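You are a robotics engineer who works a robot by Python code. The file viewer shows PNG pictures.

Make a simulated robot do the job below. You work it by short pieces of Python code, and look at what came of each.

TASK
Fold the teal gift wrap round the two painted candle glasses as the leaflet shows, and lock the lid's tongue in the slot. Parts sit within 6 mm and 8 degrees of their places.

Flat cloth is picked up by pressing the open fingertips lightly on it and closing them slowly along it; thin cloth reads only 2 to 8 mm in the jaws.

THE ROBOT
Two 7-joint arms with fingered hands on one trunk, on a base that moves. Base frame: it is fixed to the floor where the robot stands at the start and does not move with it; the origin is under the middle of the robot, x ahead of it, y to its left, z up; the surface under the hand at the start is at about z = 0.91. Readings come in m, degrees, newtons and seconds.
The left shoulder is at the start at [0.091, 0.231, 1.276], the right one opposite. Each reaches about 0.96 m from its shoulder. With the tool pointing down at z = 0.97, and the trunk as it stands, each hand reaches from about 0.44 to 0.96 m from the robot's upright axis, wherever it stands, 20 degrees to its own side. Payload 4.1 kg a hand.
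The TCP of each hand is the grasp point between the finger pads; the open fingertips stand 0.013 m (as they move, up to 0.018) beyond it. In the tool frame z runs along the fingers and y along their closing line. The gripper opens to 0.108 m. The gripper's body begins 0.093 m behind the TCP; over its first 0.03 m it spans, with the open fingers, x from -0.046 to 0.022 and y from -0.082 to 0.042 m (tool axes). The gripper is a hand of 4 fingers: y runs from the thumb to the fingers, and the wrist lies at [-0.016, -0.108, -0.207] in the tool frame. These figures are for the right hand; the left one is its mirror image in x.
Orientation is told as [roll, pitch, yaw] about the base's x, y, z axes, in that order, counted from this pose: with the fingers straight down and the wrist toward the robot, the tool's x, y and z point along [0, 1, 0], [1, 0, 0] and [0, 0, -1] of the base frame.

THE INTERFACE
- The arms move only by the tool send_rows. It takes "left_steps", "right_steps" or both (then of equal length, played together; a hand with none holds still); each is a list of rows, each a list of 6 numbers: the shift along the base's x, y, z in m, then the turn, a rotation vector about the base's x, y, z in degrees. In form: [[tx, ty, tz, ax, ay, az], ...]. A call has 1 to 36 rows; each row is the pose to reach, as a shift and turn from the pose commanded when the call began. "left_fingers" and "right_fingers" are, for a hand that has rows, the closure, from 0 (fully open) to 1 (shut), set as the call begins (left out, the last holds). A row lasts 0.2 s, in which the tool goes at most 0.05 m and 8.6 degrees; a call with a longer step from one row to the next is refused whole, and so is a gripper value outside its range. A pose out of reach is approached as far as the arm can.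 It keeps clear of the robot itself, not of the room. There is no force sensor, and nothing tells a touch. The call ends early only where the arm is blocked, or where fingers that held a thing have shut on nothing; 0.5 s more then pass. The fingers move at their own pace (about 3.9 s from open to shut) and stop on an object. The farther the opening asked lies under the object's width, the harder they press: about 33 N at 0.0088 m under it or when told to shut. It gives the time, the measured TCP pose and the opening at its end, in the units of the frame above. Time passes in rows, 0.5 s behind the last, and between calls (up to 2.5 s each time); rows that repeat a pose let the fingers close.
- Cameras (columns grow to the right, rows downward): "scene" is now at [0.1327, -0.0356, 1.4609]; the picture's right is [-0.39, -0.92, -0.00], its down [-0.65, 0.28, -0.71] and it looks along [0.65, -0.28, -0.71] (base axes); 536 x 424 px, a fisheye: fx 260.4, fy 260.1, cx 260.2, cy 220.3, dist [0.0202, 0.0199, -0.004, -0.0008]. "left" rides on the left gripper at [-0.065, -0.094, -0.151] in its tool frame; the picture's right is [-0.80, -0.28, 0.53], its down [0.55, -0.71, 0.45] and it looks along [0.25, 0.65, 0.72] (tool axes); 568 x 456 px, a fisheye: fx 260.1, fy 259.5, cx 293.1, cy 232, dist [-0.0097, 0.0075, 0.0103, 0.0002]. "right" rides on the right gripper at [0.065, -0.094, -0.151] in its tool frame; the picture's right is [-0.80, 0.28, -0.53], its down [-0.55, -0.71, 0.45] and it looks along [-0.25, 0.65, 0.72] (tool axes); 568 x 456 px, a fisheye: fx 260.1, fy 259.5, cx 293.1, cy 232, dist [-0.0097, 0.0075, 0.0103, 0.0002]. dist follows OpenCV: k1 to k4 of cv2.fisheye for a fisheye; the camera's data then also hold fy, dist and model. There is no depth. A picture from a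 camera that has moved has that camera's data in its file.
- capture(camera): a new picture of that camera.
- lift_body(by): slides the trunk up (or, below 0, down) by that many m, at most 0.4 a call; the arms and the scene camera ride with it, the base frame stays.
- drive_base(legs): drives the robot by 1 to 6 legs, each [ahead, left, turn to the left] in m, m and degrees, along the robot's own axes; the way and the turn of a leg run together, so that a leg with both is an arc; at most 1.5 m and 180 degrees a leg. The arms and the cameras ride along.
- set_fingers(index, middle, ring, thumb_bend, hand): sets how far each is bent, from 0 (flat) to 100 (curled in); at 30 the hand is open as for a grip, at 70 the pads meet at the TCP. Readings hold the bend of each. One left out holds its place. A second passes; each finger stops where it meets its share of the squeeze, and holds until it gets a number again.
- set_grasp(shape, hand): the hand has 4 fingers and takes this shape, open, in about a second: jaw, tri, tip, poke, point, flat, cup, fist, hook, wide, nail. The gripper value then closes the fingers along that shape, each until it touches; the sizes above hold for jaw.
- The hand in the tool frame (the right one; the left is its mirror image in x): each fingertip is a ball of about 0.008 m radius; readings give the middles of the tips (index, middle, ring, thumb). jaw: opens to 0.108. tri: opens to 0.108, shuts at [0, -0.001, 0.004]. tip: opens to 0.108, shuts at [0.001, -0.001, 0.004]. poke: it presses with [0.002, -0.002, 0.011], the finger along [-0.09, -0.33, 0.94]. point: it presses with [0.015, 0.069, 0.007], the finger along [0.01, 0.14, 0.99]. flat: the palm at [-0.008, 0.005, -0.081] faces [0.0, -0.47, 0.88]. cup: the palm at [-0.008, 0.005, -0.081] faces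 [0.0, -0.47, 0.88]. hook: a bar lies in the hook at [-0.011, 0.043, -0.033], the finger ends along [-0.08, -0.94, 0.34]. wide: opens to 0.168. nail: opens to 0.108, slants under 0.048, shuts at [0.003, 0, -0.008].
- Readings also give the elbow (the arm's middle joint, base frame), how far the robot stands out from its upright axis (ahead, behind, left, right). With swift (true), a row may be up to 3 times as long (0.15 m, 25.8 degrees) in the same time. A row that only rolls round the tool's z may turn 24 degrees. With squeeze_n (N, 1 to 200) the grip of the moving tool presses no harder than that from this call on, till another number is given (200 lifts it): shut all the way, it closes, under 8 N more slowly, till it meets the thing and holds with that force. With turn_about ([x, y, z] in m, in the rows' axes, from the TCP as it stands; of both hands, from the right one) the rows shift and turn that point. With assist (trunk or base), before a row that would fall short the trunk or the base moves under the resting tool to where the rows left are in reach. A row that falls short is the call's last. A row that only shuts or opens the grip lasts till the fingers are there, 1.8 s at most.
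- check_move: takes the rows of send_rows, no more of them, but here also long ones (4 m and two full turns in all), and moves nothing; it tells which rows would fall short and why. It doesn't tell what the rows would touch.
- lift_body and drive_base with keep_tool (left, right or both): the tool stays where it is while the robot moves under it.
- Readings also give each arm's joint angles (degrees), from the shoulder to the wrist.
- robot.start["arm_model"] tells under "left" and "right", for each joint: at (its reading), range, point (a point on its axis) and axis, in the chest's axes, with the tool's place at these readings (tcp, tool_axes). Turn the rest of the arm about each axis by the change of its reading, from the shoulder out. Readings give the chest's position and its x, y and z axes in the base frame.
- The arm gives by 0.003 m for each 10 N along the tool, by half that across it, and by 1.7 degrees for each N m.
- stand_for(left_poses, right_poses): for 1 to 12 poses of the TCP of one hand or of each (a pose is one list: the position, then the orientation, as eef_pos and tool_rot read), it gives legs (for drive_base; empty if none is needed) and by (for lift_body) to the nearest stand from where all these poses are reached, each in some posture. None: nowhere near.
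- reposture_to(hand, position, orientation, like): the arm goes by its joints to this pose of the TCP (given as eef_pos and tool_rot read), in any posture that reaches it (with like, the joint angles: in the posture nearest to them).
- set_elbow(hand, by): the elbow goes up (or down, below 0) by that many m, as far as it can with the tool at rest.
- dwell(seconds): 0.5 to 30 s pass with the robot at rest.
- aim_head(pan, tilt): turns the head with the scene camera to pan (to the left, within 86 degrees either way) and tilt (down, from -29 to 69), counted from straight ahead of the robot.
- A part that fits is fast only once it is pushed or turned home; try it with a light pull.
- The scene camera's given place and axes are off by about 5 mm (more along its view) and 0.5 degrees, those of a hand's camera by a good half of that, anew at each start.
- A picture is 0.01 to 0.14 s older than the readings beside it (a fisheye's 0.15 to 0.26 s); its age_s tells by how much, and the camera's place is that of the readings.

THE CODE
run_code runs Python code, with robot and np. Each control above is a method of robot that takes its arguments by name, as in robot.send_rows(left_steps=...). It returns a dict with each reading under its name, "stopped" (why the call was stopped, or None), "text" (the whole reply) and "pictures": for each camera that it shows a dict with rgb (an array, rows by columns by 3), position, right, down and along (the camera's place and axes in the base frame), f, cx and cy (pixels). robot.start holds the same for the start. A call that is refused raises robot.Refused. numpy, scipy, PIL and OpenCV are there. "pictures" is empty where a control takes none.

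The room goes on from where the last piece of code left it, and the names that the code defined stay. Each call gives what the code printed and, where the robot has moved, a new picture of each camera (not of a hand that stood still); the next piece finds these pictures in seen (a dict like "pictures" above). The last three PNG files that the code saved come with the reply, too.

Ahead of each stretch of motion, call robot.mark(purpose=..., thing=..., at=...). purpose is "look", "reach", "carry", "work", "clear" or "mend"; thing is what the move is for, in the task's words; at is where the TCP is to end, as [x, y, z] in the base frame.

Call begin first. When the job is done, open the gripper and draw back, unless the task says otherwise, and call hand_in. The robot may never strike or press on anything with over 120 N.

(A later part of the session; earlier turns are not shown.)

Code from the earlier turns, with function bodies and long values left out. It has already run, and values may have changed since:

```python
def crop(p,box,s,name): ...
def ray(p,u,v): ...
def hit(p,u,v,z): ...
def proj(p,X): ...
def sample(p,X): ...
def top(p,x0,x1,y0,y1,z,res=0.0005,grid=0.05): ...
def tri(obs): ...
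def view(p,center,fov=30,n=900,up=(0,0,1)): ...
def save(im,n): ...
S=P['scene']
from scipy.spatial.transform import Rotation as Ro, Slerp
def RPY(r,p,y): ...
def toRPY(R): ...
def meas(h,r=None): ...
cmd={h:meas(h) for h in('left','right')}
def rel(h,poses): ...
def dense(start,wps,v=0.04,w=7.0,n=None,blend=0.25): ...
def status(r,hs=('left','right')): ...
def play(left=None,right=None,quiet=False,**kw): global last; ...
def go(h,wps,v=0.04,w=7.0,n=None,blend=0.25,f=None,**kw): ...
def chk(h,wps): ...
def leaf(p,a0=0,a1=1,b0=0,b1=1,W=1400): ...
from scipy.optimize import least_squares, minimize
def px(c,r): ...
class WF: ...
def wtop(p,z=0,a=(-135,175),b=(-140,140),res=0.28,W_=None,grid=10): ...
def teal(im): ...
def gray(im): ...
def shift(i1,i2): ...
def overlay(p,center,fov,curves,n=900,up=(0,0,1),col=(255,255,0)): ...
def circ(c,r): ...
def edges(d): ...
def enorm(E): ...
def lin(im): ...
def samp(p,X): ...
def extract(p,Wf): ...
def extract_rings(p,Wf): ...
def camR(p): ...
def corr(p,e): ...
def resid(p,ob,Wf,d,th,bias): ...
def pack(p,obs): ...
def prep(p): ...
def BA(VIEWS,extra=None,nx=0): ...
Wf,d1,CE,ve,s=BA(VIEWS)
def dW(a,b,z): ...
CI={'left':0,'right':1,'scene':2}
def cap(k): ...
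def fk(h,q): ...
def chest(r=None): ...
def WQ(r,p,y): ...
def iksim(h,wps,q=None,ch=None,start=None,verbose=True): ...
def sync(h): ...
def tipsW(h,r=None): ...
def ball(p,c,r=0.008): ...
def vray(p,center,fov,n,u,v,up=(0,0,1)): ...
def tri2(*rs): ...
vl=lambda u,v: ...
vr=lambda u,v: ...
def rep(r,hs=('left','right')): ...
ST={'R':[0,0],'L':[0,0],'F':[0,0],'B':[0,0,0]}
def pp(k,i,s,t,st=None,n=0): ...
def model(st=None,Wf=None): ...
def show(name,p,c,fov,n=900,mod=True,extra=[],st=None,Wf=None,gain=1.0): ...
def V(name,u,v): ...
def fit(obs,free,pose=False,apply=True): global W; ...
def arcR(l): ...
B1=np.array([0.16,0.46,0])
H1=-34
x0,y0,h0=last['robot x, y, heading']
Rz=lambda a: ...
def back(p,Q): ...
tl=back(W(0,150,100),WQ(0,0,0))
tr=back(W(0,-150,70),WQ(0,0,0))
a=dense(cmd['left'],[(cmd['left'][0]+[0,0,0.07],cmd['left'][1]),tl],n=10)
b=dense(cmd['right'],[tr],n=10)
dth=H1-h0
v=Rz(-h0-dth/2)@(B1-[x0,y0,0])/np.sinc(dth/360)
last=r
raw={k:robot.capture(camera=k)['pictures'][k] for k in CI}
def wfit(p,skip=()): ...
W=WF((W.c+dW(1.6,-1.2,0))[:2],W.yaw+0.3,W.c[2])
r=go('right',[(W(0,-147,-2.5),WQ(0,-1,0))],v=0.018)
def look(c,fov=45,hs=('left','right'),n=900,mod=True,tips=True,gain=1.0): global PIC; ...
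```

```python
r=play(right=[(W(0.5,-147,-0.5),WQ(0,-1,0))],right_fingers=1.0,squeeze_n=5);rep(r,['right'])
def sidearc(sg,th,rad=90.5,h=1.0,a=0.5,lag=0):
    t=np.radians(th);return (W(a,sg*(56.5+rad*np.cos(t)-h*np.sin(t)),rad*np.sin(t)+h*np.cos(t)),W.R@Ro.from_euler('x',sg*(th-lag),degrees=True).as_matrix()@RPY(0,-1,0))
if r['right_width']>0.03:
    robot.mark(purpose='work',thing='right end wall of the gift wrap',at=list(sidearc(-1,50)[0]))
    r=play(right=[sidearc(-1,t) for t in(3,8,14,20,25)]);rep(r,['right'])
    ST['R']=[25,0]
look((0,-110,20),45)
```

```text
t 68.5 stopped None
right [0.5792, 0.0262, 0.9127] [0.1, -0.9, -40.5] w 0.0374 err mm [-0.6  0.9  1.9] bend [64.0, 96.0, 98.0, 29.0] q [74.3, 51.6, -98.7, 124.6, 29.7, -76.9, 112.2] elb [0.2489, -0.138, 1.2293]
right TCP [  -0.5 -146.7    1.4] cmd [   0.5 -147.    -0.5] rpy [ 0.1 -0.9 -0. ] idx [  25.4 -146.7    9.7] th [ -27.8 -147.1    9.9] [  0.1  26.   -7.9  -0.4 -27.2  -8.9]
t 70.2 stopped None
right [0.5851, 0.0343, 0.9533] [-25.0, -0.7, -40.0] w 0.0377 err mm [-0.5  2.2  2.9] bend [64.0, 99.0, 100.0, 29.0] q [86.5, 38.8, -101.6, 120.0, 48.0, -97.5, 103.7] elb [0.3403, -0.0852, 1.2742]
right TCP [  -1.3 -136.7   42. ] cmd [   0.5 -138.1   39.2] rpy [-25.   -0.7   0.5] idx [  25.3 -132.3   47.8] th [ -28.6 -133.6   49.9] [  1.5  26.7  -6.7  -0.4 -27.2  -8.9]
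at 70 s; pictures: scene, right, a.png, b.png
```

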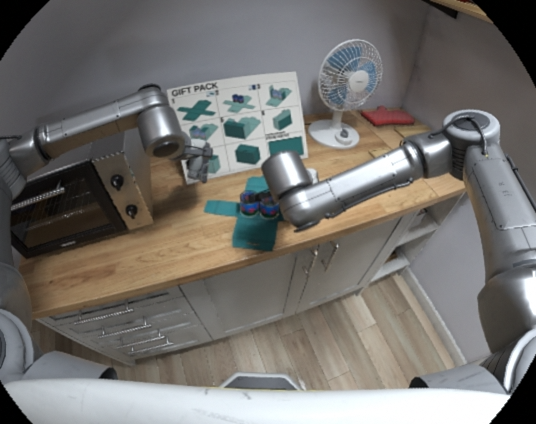

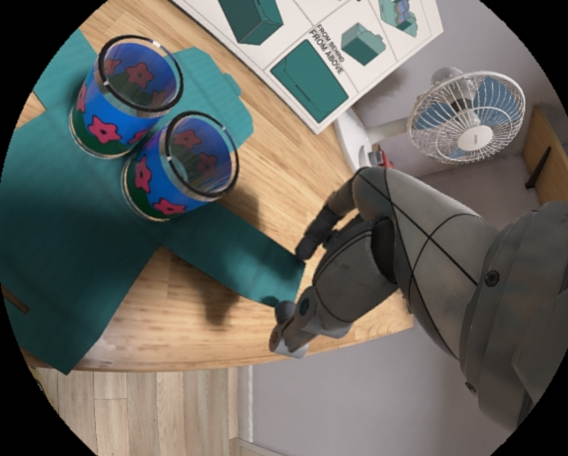

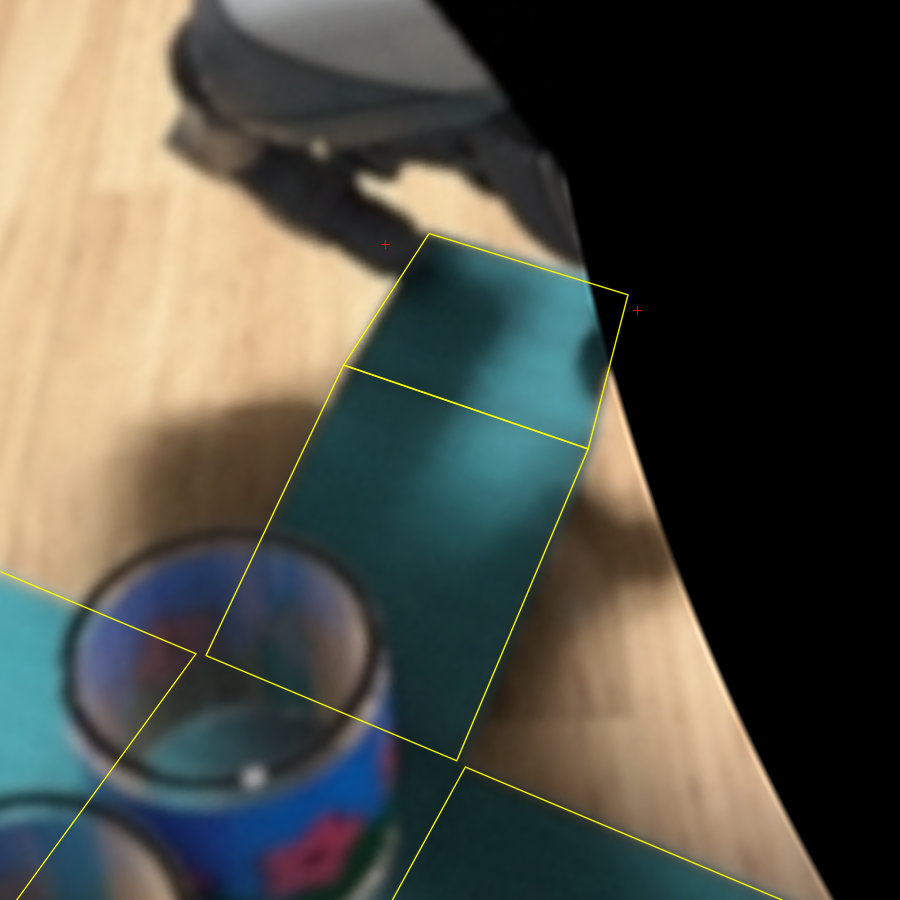

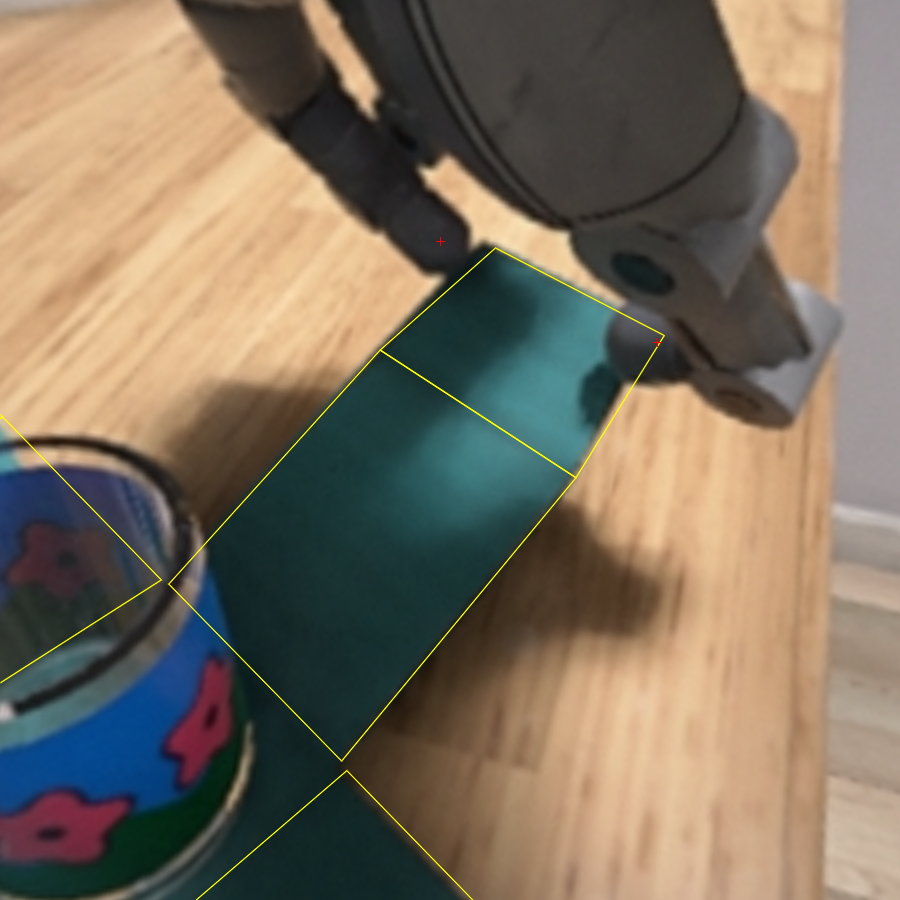

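```python
b=[sidearc(-1,t,h=0,lag=l) for t,l in[(29,0),(36,1),(44,3),(52,6),(60,10),(66,13),(70,16)]]
a=dense(cmd['left'],[(W(5,175,170),WQ(0,0,0))],n=5)
print(robot.check_move(left_steps=rel('left',a+a[-1:]*2),right_steps=rel('right',b))['text'])
```

```text
every row is in reach
left fingertips at the last pose, as now bent (base frame): [[0.789, 0.268, 1.079], [0.795, 0.28, 1.133], [0.803, 0.296, 1.141], [0.785, 0.267, 1.126]]
right fingertips at the last pose, as now bent (base frame): [[0.643, 0.06, 1.001], [0.643, 0.109, 1.041], [0.64, 0.106, 1.06], [0.601, 0.095, 1.004]]
at 70 s; pictures: scene
```

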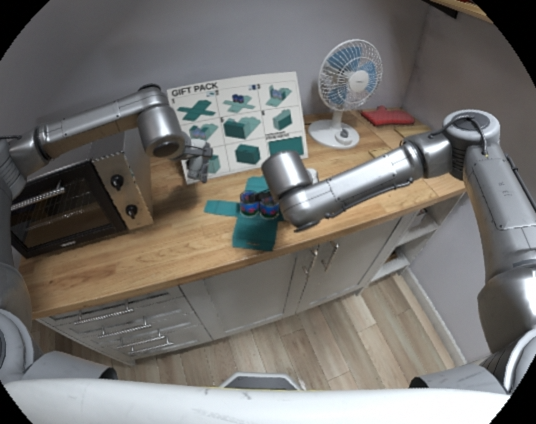

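```python
r=play(left=a,right=b);rep(r)
ST['R']=[70,0]
look((0,-80,45),50)
```

```text
t 72.1 stopped None
left [0.7914, 0.2714, 1.0821] [0.0, 0.1, -40.3] w 0.0 err mm [-0.7  4.   0.8] bend [71.0, 93.0, 95.0, 100.0] q [77.9, 67.2, -65.0, 105.6, -112.3, 69.2, -126.8] elb [0.7315, 0.685, 1.3052]
right [0.6194, 0.0723, 0.998] [-54.2, -0.4, -39.8] w 0.0373 err mm [1.  1.7 1.7] bend [64.0, 99.0, 100.0, 29.0] q [107.2, 14.5, -116.9, 102.8, 74.9, -101.7, 95.7] elb [0.4483, 0.0739, 1.3525]
left TCP [  1.9 177.5 170.8] cmd [  5. 175. 170.] rpy [0.  0.1 0.2] idx [  0.9 174.3 168. ] th [ -1.2 171.6 214.5] [ -3.2  -1.    2.8  -5.9  -3.2 -43.7]
right TCP [  0.2 -85.6  86.7] cmd [  0.5 -87.5  85. ] rpy [-54.2  -0.4   0.7] idx [ 26.8 -78.9  89.6] th [-27.2 -78.9  92.1] [  1.5  26.7  -6.7  -0.4 -27.2  -8.9]
at 72 s; pictures: scene, right, left, a.png, b.png
```

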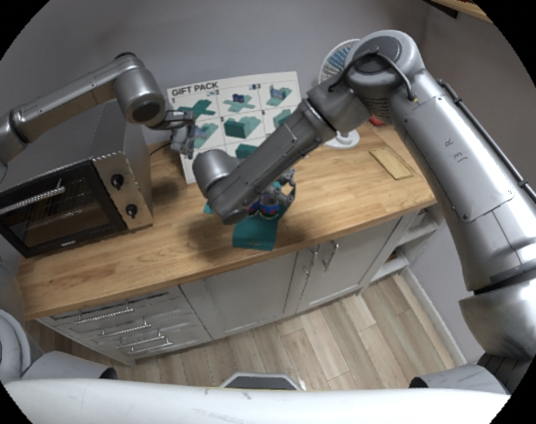

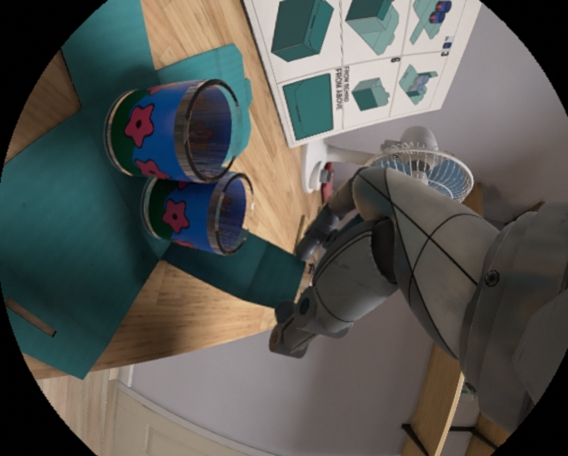

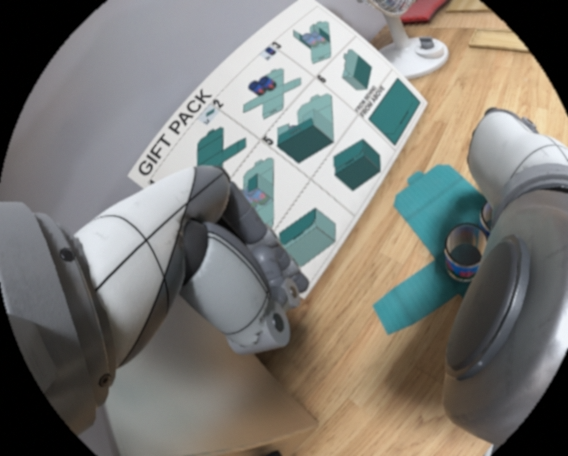

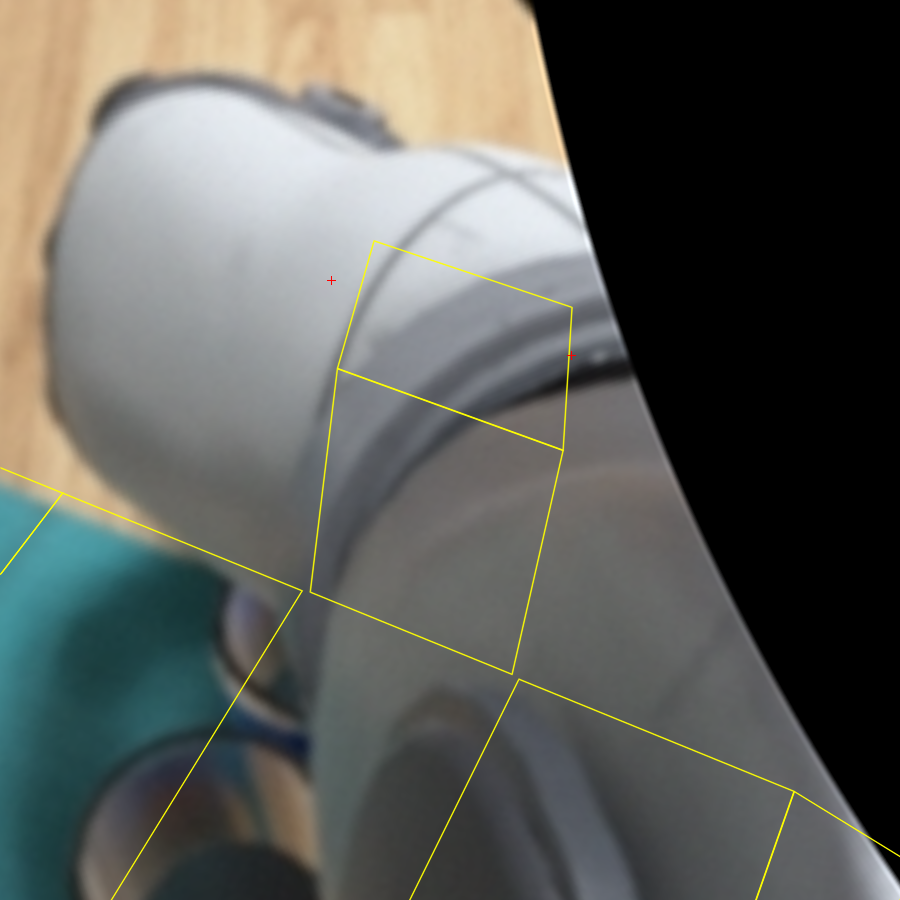

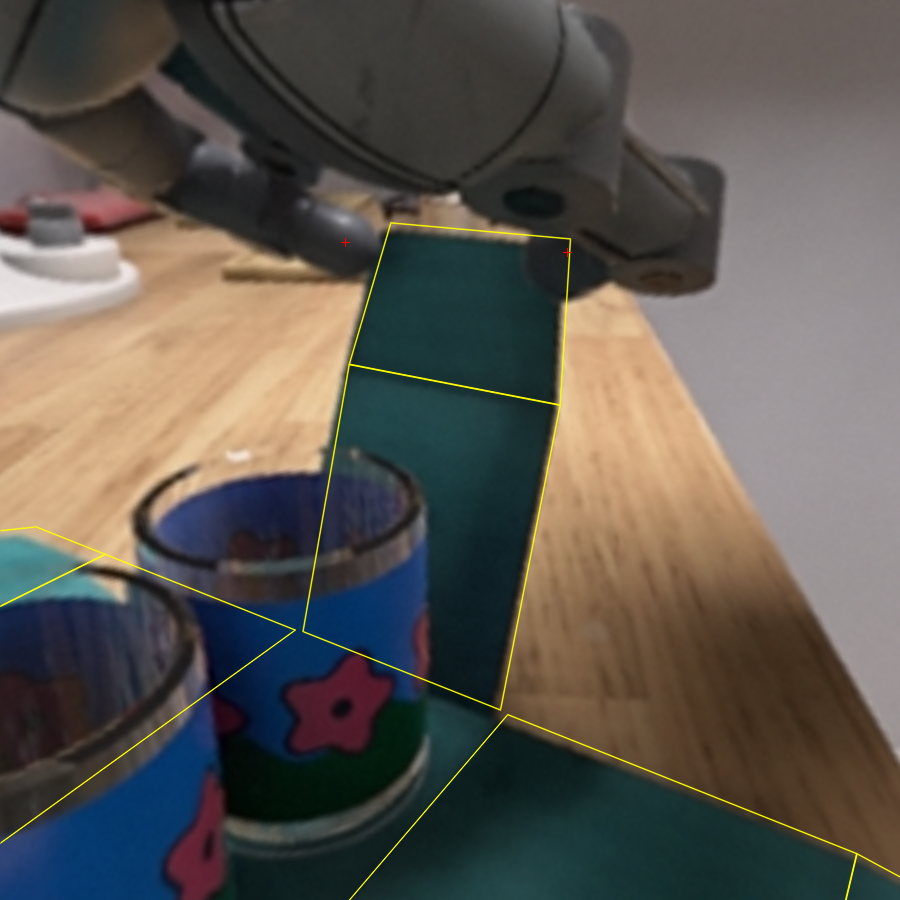

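```python
robot.mark(purpose='clear',thing='right end wall of the gift wrap',at=list(W(0,-160,105)))
r=play(right=[cmd['right']],right_fingers=0.55)
robot.mark(purpose='reach',thing='left end wall of the gift wrap',at=list(W(0,150,30)))
r=robot.set_grasp(shape='nail',hand='left');last=r
b=dense(cmd['right'],[(W(0,-92,122),WQ(-45,0,0)),(W(0,-160,105),WQ(0,0,0))],v=0.02,w=8,blend=0.15)
a=[cmd['left']]*3+dense(cmd['left'],[(W(3,148,35),WQ(0,-1,0))],n=len(b)-1)
r=play(left=a,right=b,left_fingers=0.56,right_fingers=0.97);rep(r)
ST['R']=[60,0]
look((0,-40,25),65)
```

```text
t 74.0 stopped None
right [0.6185, 0.0707, 0.9969] [-54.1, -0.5, -39.8] w 0.0486 err mm [0.1 0.1 0.6] bend [58.0, 93.0, 95.0, 31.0] q [107.2, 14.7, -116.9, 103.0, 74.8, -101.7, 95.7] elb [0.4491, 0.0709, 1.3546]
t 78.6 stopped None
left [0.7703, 0.2506, 0.9515] [0.0, -1.2, -40.3] w 0.0481 err mm [-2.8  2.4  5.2] bend [58.0, 93.0, 95.0, 31.0] q [67.9, 59.3, -70.0, 106.0, -129.7, 63.3, -116.6] elb [0.7399, 0.66, 1.2317]
right [0.5703, 0.0158, 1.0182] [0.0, 0.0, -40.3] w 0.0031 err mm [-0.7  0.   1.9] bend [73.0, 93.0, 95.0, 29.0] q [96.6, 58.1, -108.4, 130.9, 44.8, -69.3, 114.5] elb [0.241, -0.1319, 1.3634]
left TCP [ -0.7 148.   40.2] cmd [  3. 148.  35.] rpy [-0.  -1.2  0.2] idx [ 31.4 148.6  48.8] th [-33.6 149.9  49. ] [  0.5  32.3  -7.9   2.  -32.7  -9.5]
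right TCP [  -0.5 -160.4  106.9] cmd [   0. -160.  105.] rpy [0.  0.  0.2] idx [   9.8 -157.4  114.5] th [ -10.6 -158.2  114.6] [  3.   10.3  -7.6   2.2 -10.1  -7.7]
at 79 s; pictures: scene, right, left, a.png, b.png
```

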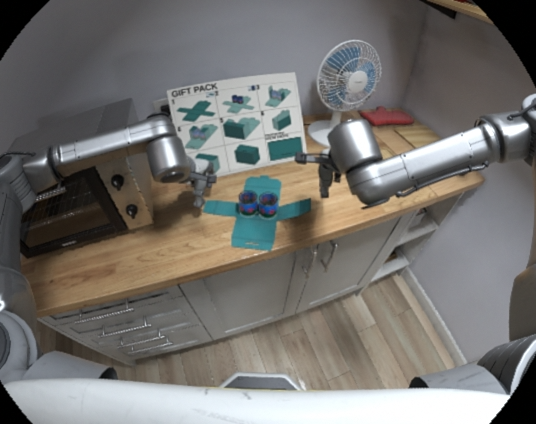

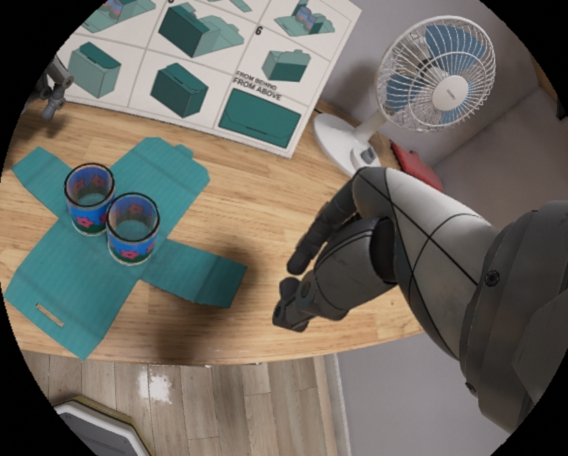

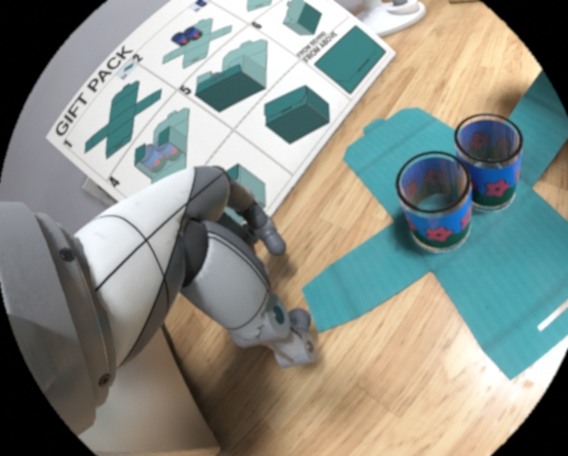

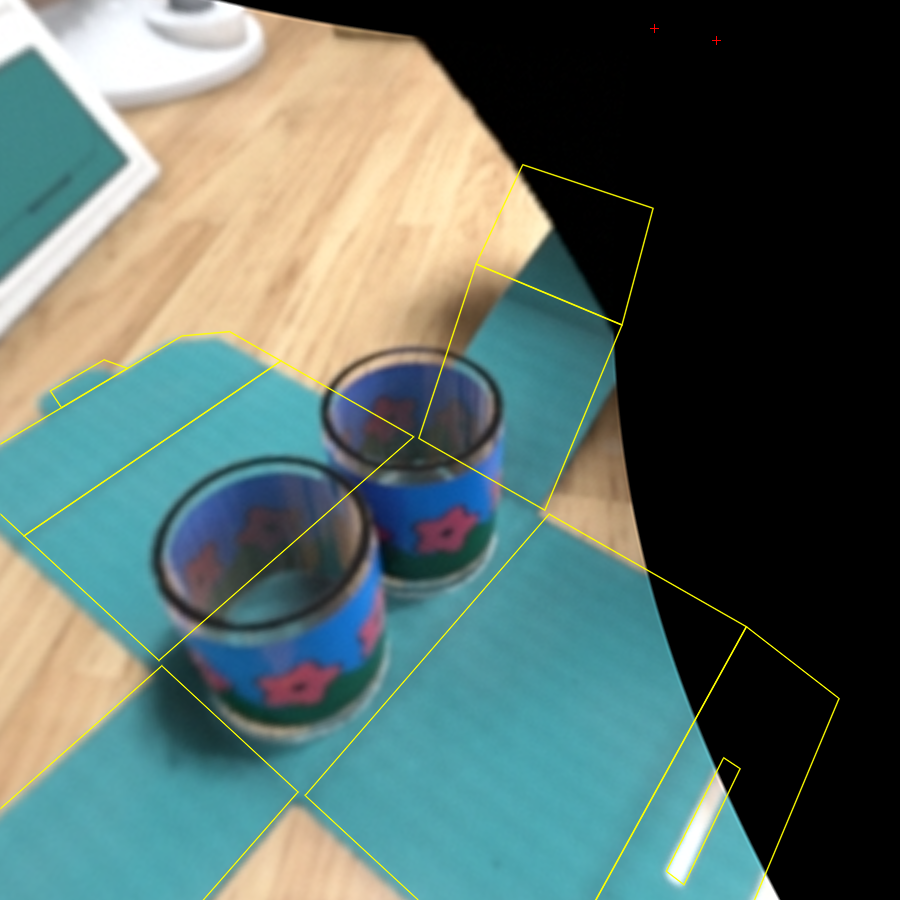

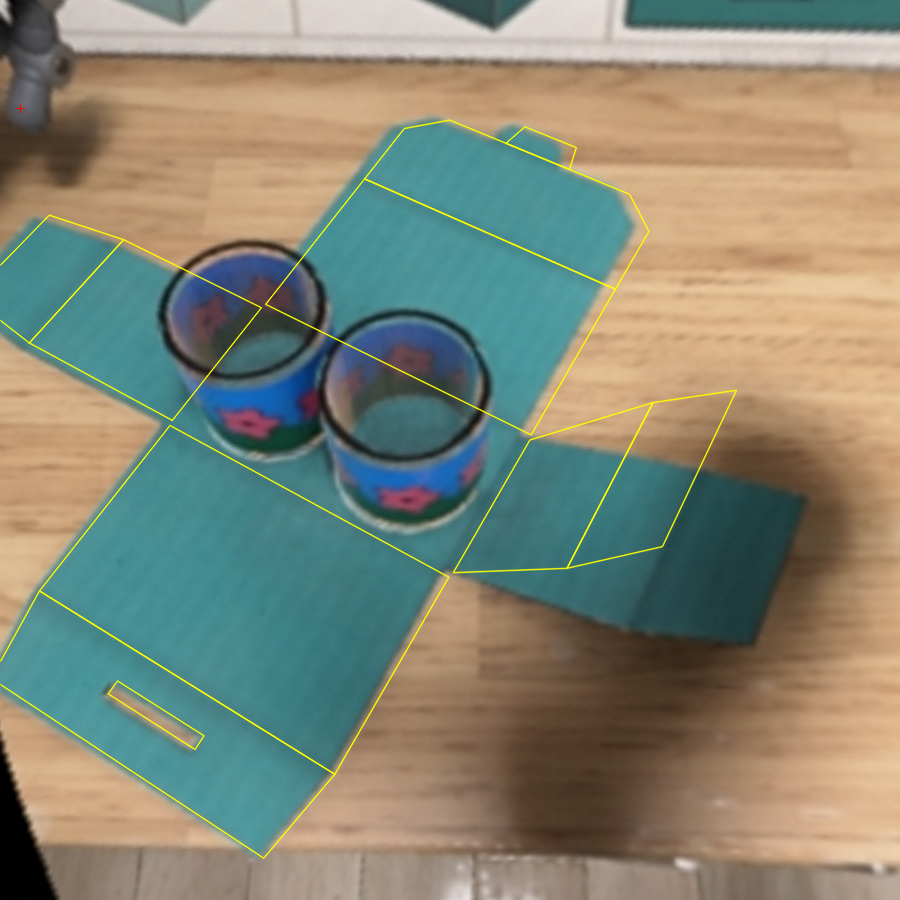

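```python
ST['R']=[25,0]
fit([(('R',1,33.6,-22.5),V('b',755,645)),(('R',1,33.6,22.5),V('b',806,495)),(('R',1,0,-27.3),V('b',632,630)),(('R',1,0,27.3),V('b',705,468)),(('R',0,-.5,-27.3),V('b',447,573)),(('R',0,-.5,27.3),V('b',523,436)),
     (('F',1,28.3,-50.5),V('b',262,857)),(('B',1,31.8,-56),V('b',636,228)),(('L',1,33.6,22.5),V('b',36,216)),(('L',0,-.5,-28),V('a',296,805)),(('R',1,0,27.3),V('a',510,283))],[('R',0),('R',1)],True,False)
for k in('left','right'): print(k,wfit(PIC[k],skip=range(17,22)))
Sx=cap('scene');show('a',Sx,(0,-40,25),25,mod=False)
print(last['text'])
```

```text
[31.9  4.7 -1.2  1.8  0.8] res [0.5 1.1 1.2 1.2 0.7 0.6 0.6 1.4 1.4 1.7 3.2]
left (array([0.015 , 3.1495, 1.0151]), 117, np.float64(0.8358838068271353))
right (array([-1.2283,  3.0305,  1.0223]), 156, np.float64(0.42228713547938135))
time_s: 78.6
left_eef_pos: [0.7703, 0.2506, 0.9515]
left_tool_rot: [0.0, -1.2, -40.3]
left_width: 0.0481
left_shape: nail
left_bend: [58.0, 93.0, 95.0, 31.0]
left_fingertips: [[0.0005, 0.0323, -0.0079], [0.0089, -0.0042, -0.0494], [0.0274, -0.0087, -0.0602], [0.002, -0.0327, -0.0095]]
left_joint angles: [67.9, 59.3, -70.0, 106.0, -129.7, 63.3, -116.6]
left_elbow: [0.7399, 0.66, 1.2317]
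right_eef_pos: [0.5703, 0.0158, 1.0182]
right_tool_rot: [0.0, 0.0, -40.3]
right_width: 0.0031
right_shape: nail
right_bend: [73.0, 93.0, 95.0, 29.0]
right_fingertips: [[0.003, 0.0103, -0.0076], [-0.0094, -0.0043, -0.051], [-0.0268, -0.0081, -0.0595], [0.0022, -0.0101, -0.0077]]
right_joint angles: [96.6, 58.1, -108.4, 130.9, 44.8, -69.3, 114.5]
right_elbow: [0.241, -0.1319, 1.3634]
left joints allow a turn about the tool's z of: [30.0, -310.0]
right joints allow a turn about the tool's z of: [70.0, -70.0]
trunk travel left (down, up): [-0.753, 0.187]
robot x, y, heading: [0.1528, 0.4584, -33.6]
stands out: [0.696, 0.289, 0.56, 0.525]
chest position: [0.1542, 0.4572, 1.247]
chest axes: [[0.832, -0.5548, -0.001], [0.5548, 0.832, 0.0011], [0.0002, -0.0014, 1.0]]
head pan, tilt: [2.0, 49.9]
at 79 s; pictures: a.png
```

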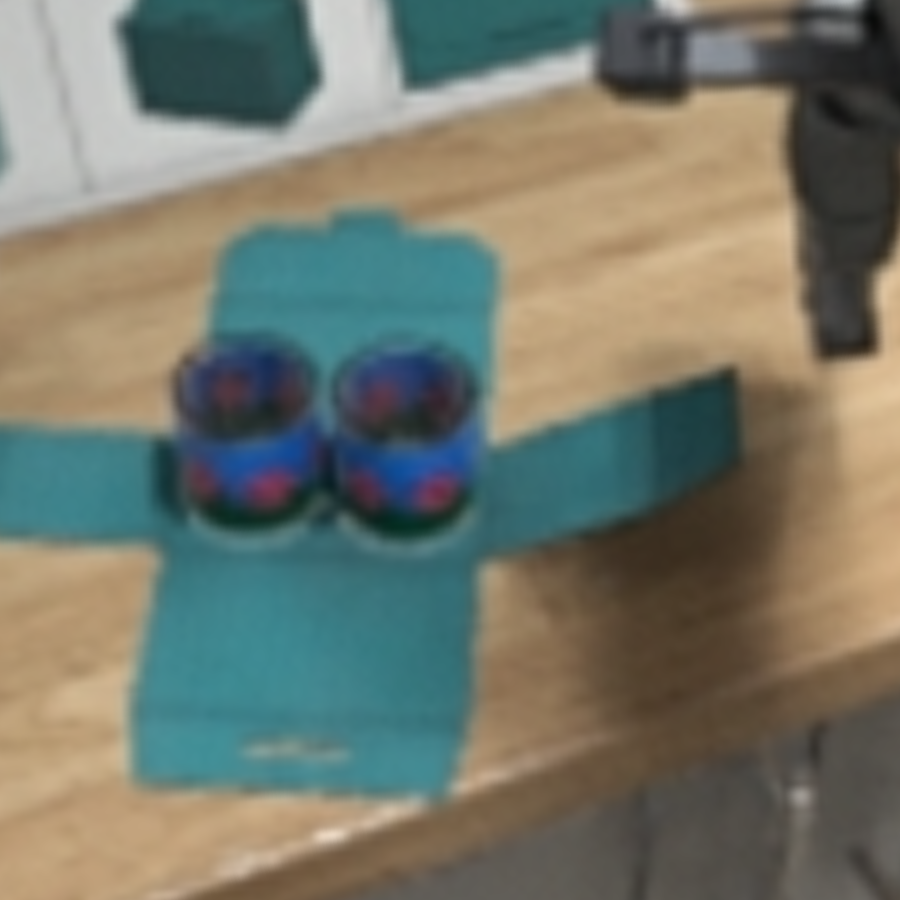

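```python
W=WF((W.c+dW(-0.7,3.0,0))[:2],W.yaw+1.0,W.c[2]);sync('left');sync('right')
def tippose(X,Q,t): return (W(*X)-Q@np.array(t),Q)
TC={'right':[0.0026,0,-0.0077],'left':[-0.0026,0,-0.0077]}
def sidepush(sg,th,rad,roll,n=9.3,a=0):
    t=np.radians(th);X=(a,sg*(56.5+rad*np.cos(t)+n*np.sin(t)),rad*np.sin(t)-n*np.cos(t))
    return tippose(X,WQ(-sg*roll,0,0),TC['right' if sg<0 else 'left'])
robot.mark(purpose='work',thing='right end wall of the gift wrap',at=list(sidepush(-1,94,52,22)[0]))
b=dense(cmd['right'],[tippose((0,-165,45),WQ(40,0,0),TC['right'])],v=0.02,w=8,n=7)
b+=[sidepush(-1,*x) for x in[(28,102,46),(32,90,48),(42,86,48),(54,80,44),(66,70,38),(77,61,31),(86,55,25),(91,53,23),(94,52,22)]]
r=play(right=b,right_fingers=1.0,squeeze_n=10);rep(r,['right'])
ST['R']=[93,0]
look((0,-40,45),50,('left','right','scene'))
```

```text
t 82.3 stopped None
right [0.6386, 0.0925, 0.956] [22.0, -0.2, -39.5] w 0.0001 err mm [ 1.6 -0.1  0.3] bend [74.0, 100.0, 100.0, 28.0] q [80.6, 50.7, -102.6, 122.4, 24.1, -57.4, 130.5] elb [0.2637, -0.1309, 1.2599]
right TCP [  1.3 -60.8  44.7] cmd [ -0.  -61.7  44.4] rpy [22.  -0.2 -0. ] idx [  6.2 -60.   52.1] th [ -3.6 -61.   54.3] [ 3.5  4.9 -6.5  3.4 -4.9 -9. ]
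at 82 s; pictures: scene, right, a.png, b.png, c.png
```

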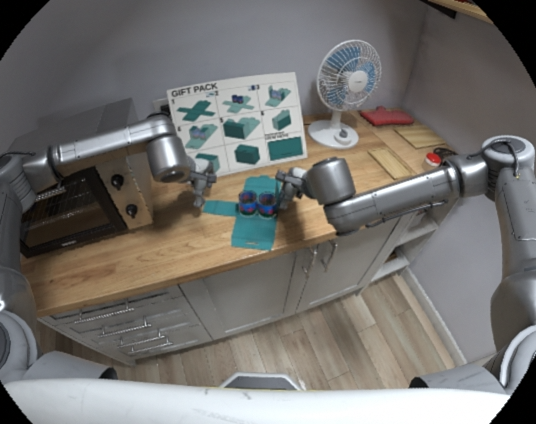

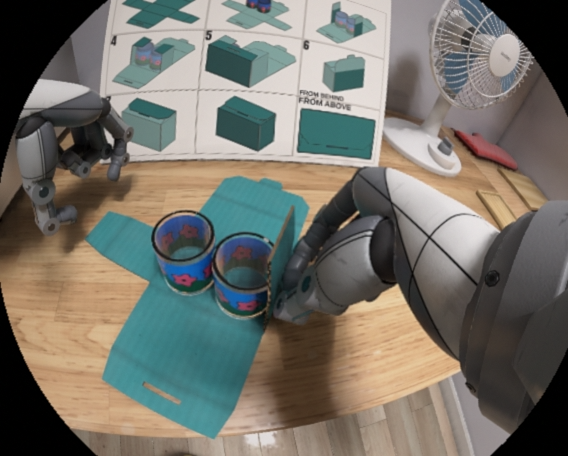

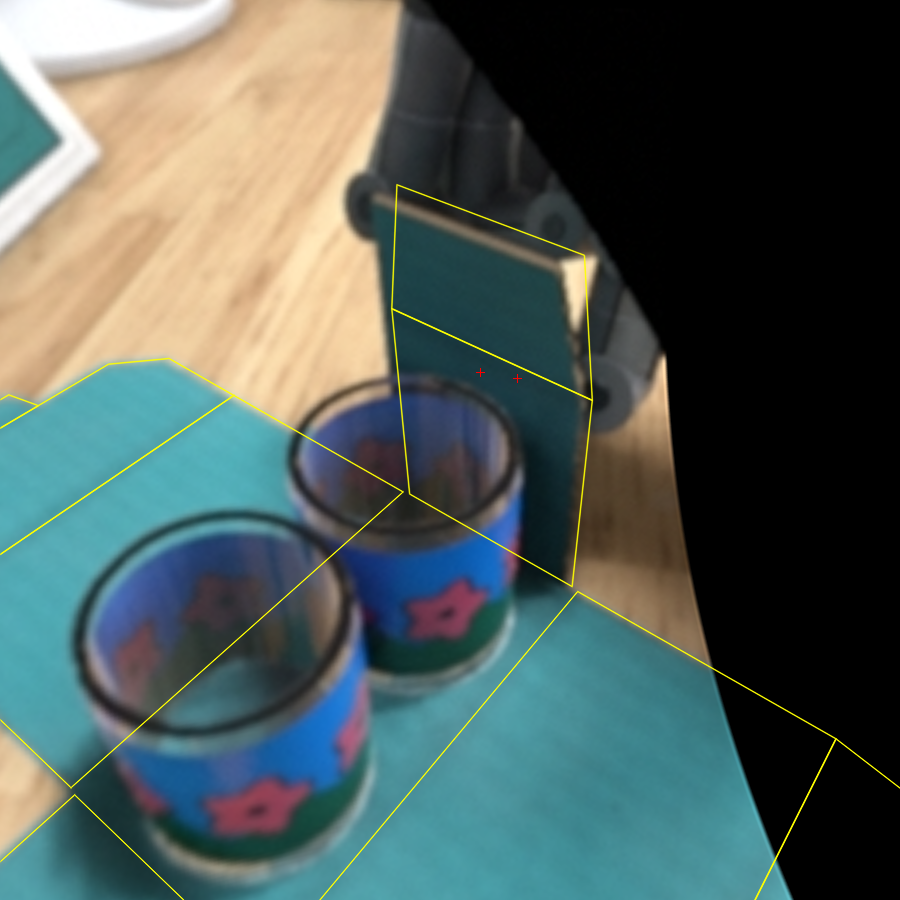

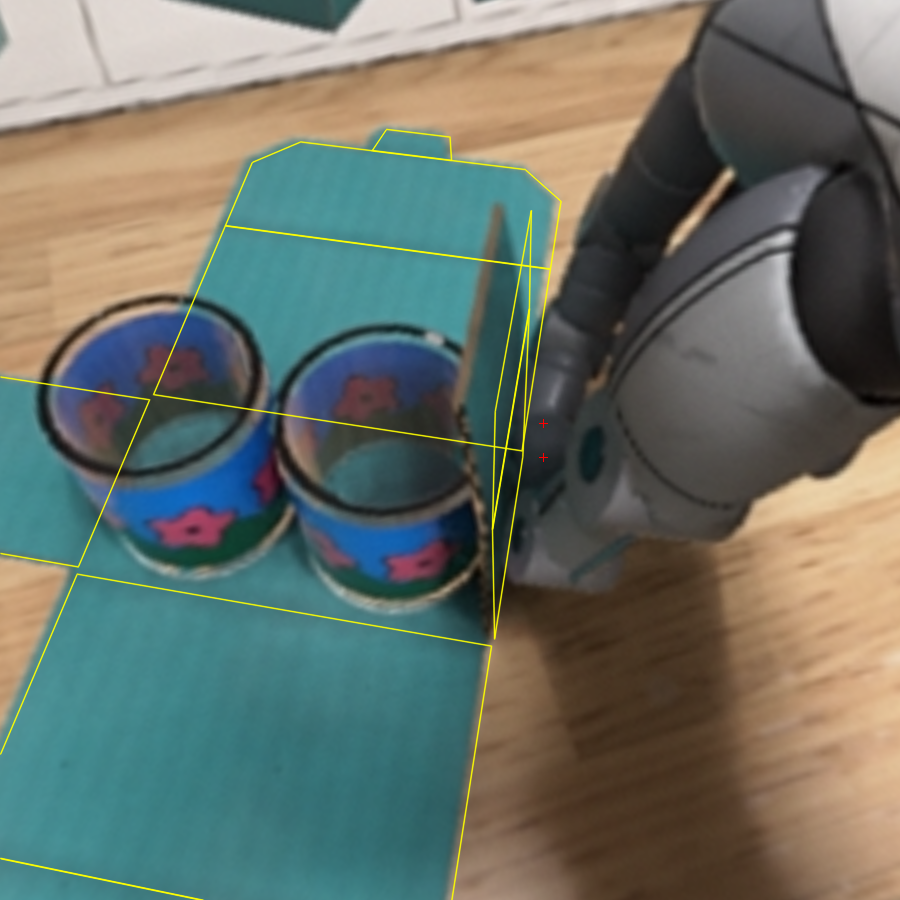

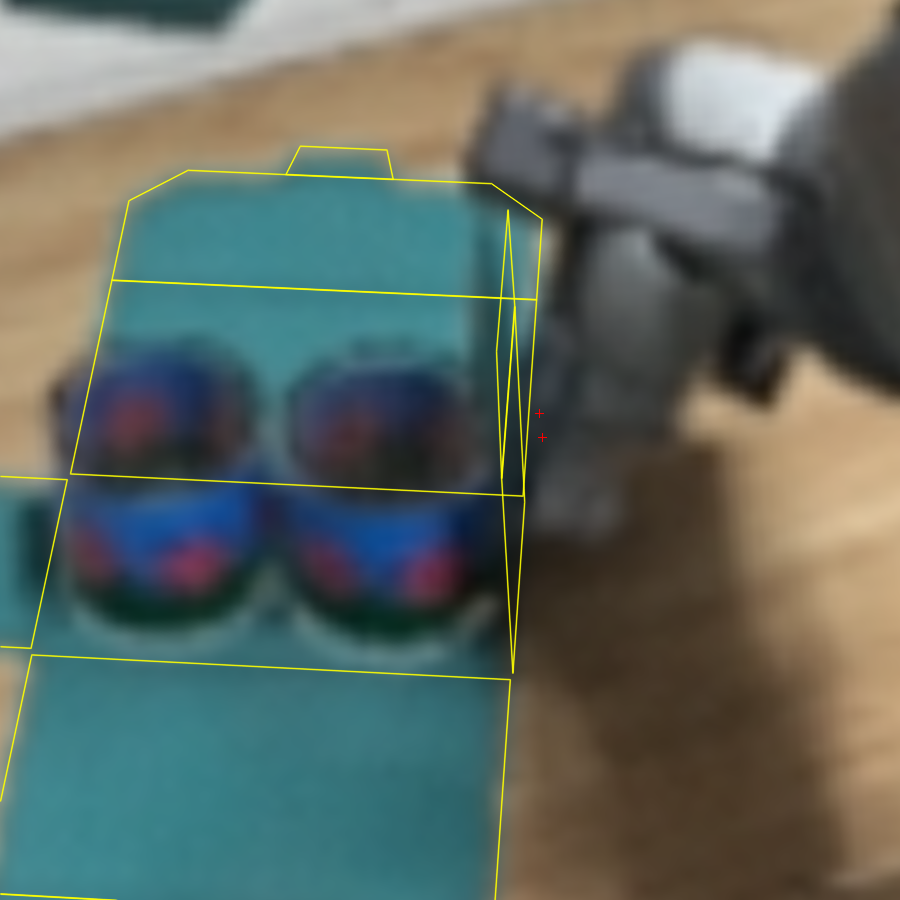

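```python
for k in('left','right'): print(k,wfit(PIC[k],skip=range(17,22)))
W=WF((W.c+dW(0,0.8,0))[:2],W.yaw,W.c[2])
robot.mark(purpose='reach',thing='left end wall of the gift wrap',at=list(W(0,147.5,-1)))
r=go('left',[(W(0,147.5,-1),WQ(0,-1,0))],v=0.018);rep(r,['left'])
r=play(left=[cmd['left']],left_fingers=1.0,squeeze_n=5);rep(r,['left'])
robot.mark(purpose='clear',thing='right end wall of the gift wrap',at=list(sidepush(-1,68,60,28)[0]))
r=play(right=[sidepush(-1,*x) for x in[(90,53,23),(82,55,25),(73,58,27),(68,60,28)]])
look((0,-40,45),50)
```

```text
left (array([0.8047, 0.7449, 0.1071]), 117, np.float64(0.9312374667174677))
right (array([-0.3905,  2.0271,  0.088 ]), 142, np.float64(0.7612918890962151))
time_s: 83.4
left_eef_pos: [0.7699, 0.2468, 0.9491]
left_tool_rot: [0.1, -2.1, -40.7]
left_width: 0.0481
left_shape: nail
left_bend: [58.0, 93.0, 95.0, 31.0]
left_fingertips: [[0.0005, 0.0323, -0.0079], [0.0089, -0.0042, -0.0494], [0.0274, -0.0087, -0.0602], [0.002, -0.0327, -0.0095]]
left_joint angles: [67.7, 58.8, -70.0, 105.7, -130.8, 62.7, -116.3]
left_elbow: [0.7388, 0.6586, 1.2262]
right_eef_pos: [0.6368, 0.0941, 0.9566]
right_tool_rot: [22.2, -0.2, -39.4]
right_width: 0.0001
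right_shape: nail
right_bend: [73.0, 99.0, 100.0, 28.0]
right_fingertips: [[0.0025, 0.0069, -0.0074], [-0.009, -0.0037, -0.0608], [-0.0269, -0.0057, -0.0689], [0.0034, -0.0049, -0.009]]
right_joint angles: [80.6, 50.6, -102.6, 122.1, 24.3, -57.1, 130.4]
right_elbow: [0.2637, -0.1309, 1.2599]
left joints allow a turn about the tool's z of: [30.0, -320.0]
trunk travel left (down, up): [-0.755, 0.185]
robot x, y, heading: [0.1525, 0.4585, -33.6]
stands out: [0.696, 0.289, 0.557, 0.511]
chest position: [0.151, 0.4591, 1.2467]
chest axes: [[0.8321, -0.5546, 0.0018], [0.5546, 0.8321, 0.002], [-0.0026, -0.0006, 1.0]]
head pan, tilt: [2.0, 49.9]
stopped in row 3 (left hand): the arm was blocked; the commanded pose is now the measured one
t 83.4 stopped stopped in row 3 (left hand): the arm was blocked; the commanded pose is now the measured one
left [0.7699, 0.2468, 0.9491] [0.1, -2.1, -40.7] w 0.0481 err mm [0. 0. 0.] bend [58.0, 93.0, 95.0, 31.0] q [67.7, 58.8, -70.0, 105.7, -130.8, 62.7, -116.3] elb [0.7388, 0.6586, 1.2262]
left TCP [  4.6 141.   37.8] cmd [  4.6 141.   37.8] rpy [ 0.1 -2.1 -1.2] idx [ 36.6 140.8  46.9] th [-28.3 143.7  46.1] [  0.5  32.3  -7.9   2.  -32.7  -9.5]
t 85.9 stopped None
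left [0.7704, 0.2462, 0.9498] [0.1, -2.2, -40.6] w 0.0 err mm [ 0.5 -0.6  0.7] bend [74.0, 93.0, 96.0, 29.0] q [67.7, 58.8, -70.0, 105.7, -130.9, 62.7, -116.3] elb [0.7387, 0.6574, 1.2241]
left TCP [  5.4 140.9  38.5] cmd [  4.6 141.   37.8] rpy [ 0.1 -2.2 -1.1] idx [  9.5 137.1  45.4] th [ -3.1 138.9  47.6] [-3.7  4.4 -6.7 -2.1 -8.1 -9.4]
t 88.0 stopped None
right [0.6228, 0.0735, 0.9558] [27.9, 0.0, -39.5] w 0.0001 err mm [ 0.9 -0.7  0.4] bend [74.0, 100.0, 100.0, 28.0] q [75.0, 55.9, -100.1, 122.7, 18.0, -51.0, 131.9] elb [0.2255, -0.1492, 1.2431]
at 88 s; pictures: scene, right, left, a.png, b.png
```

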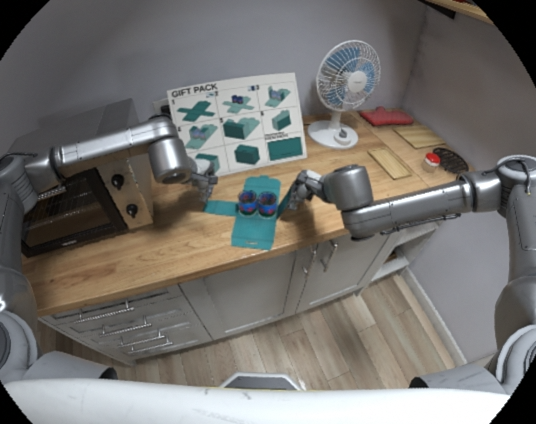

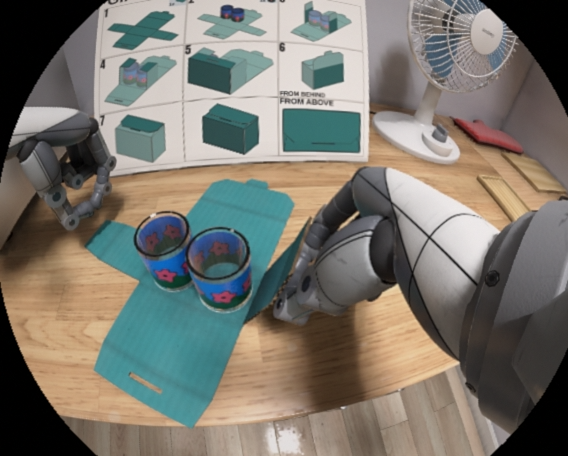

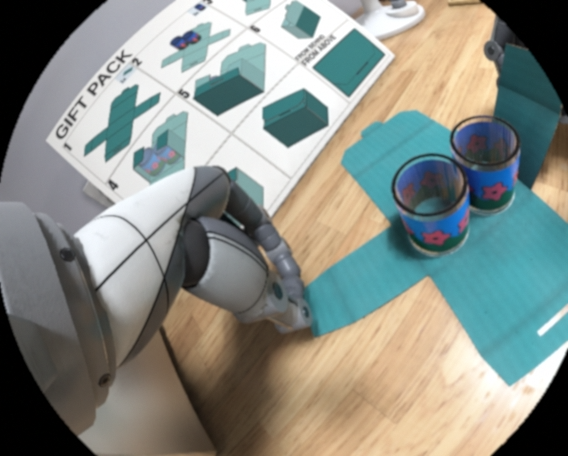

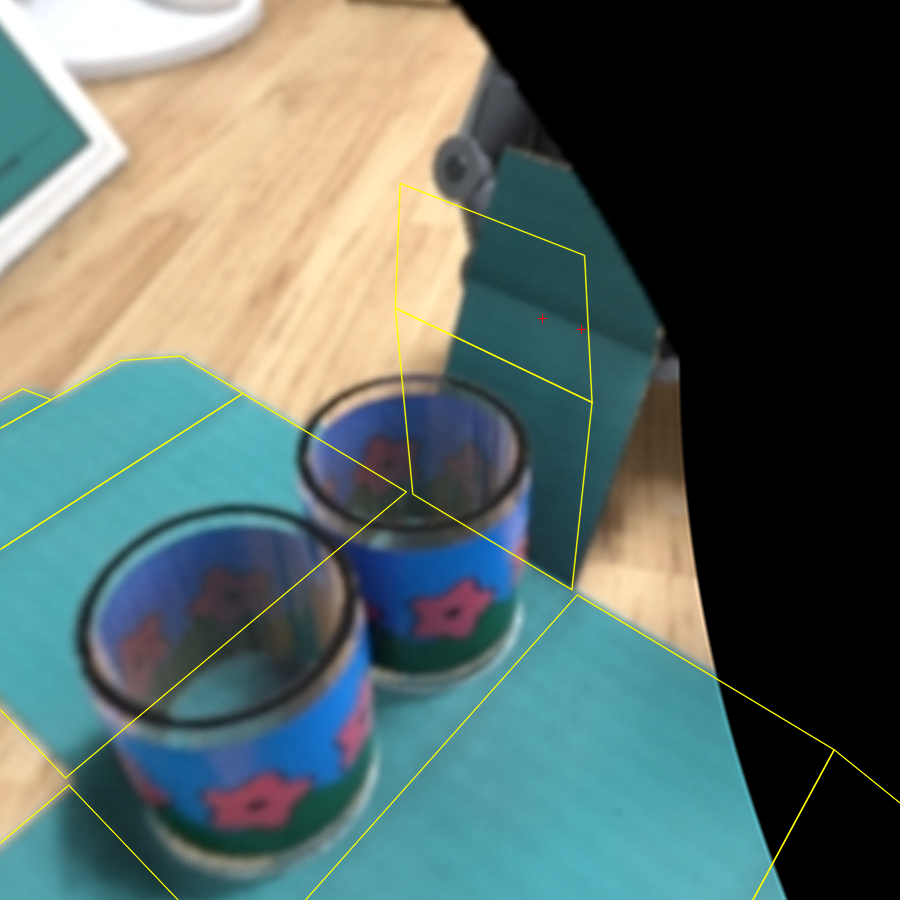

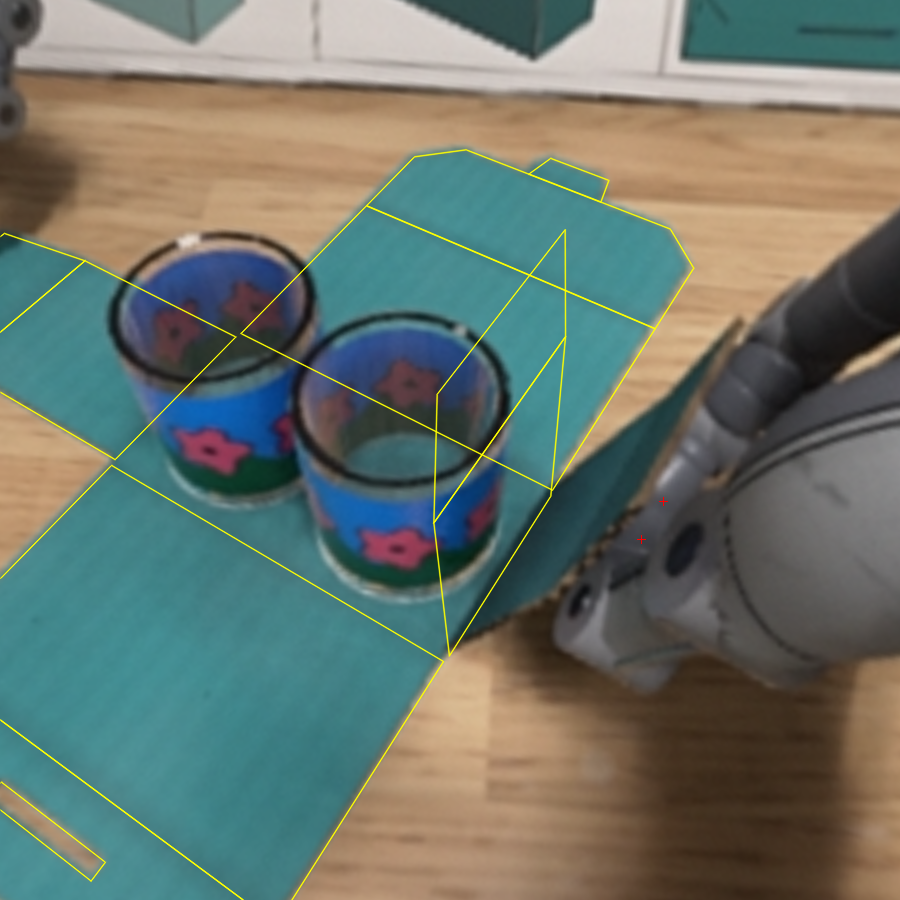

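```python
def armpts(h,q=None,ch=None):
    p,Q,pts,ax=fk(h,q if q is not None else last[h+'_joint angles']);c,A=ch or chest();return c+pts@A.T,ax@A.T
pts,ax=armpts('left');print(pts,ax)
Sy=cap('scene');S10=corr(raw['scene'],CE[2])
cc=W.inv([0.80,0.5,1.12])
show('a',Sy,cc,70,1000,mod=False,extra=[pts[2:]]);show('b',S10,cc,70,1000,mod=False)
show('c',corr(S,CE[2]),cc,35,800,mod=False)
```

```text
[[0.299  0.5624 1.2478]
 [0.3543 0.6091 1.2609]
 [0.4662 0.6337 1.2527]
 [0.7338 0.6603 1.2296]
 [0.7579 0.5537 1.2155]
 [0.6897 0.3384 1.155 ]
 [0.7163 0.3156 1.1126]] [[-0.5287 -0.7957 -0.2957]
 [ 0.1601 -0.4354  0.8858]
 [-0.9744 -0.2136  0.071 ]
 [-0.0962  0.1101 -0.9892]
 [ 0.0678  0.9923  0.1038]
 [ 0.8136 -0.1152  0.5699]
 [-0.4821  0.4144  0.772 ]]
at 88 s; pictures: a.png, b.png, c.png
```

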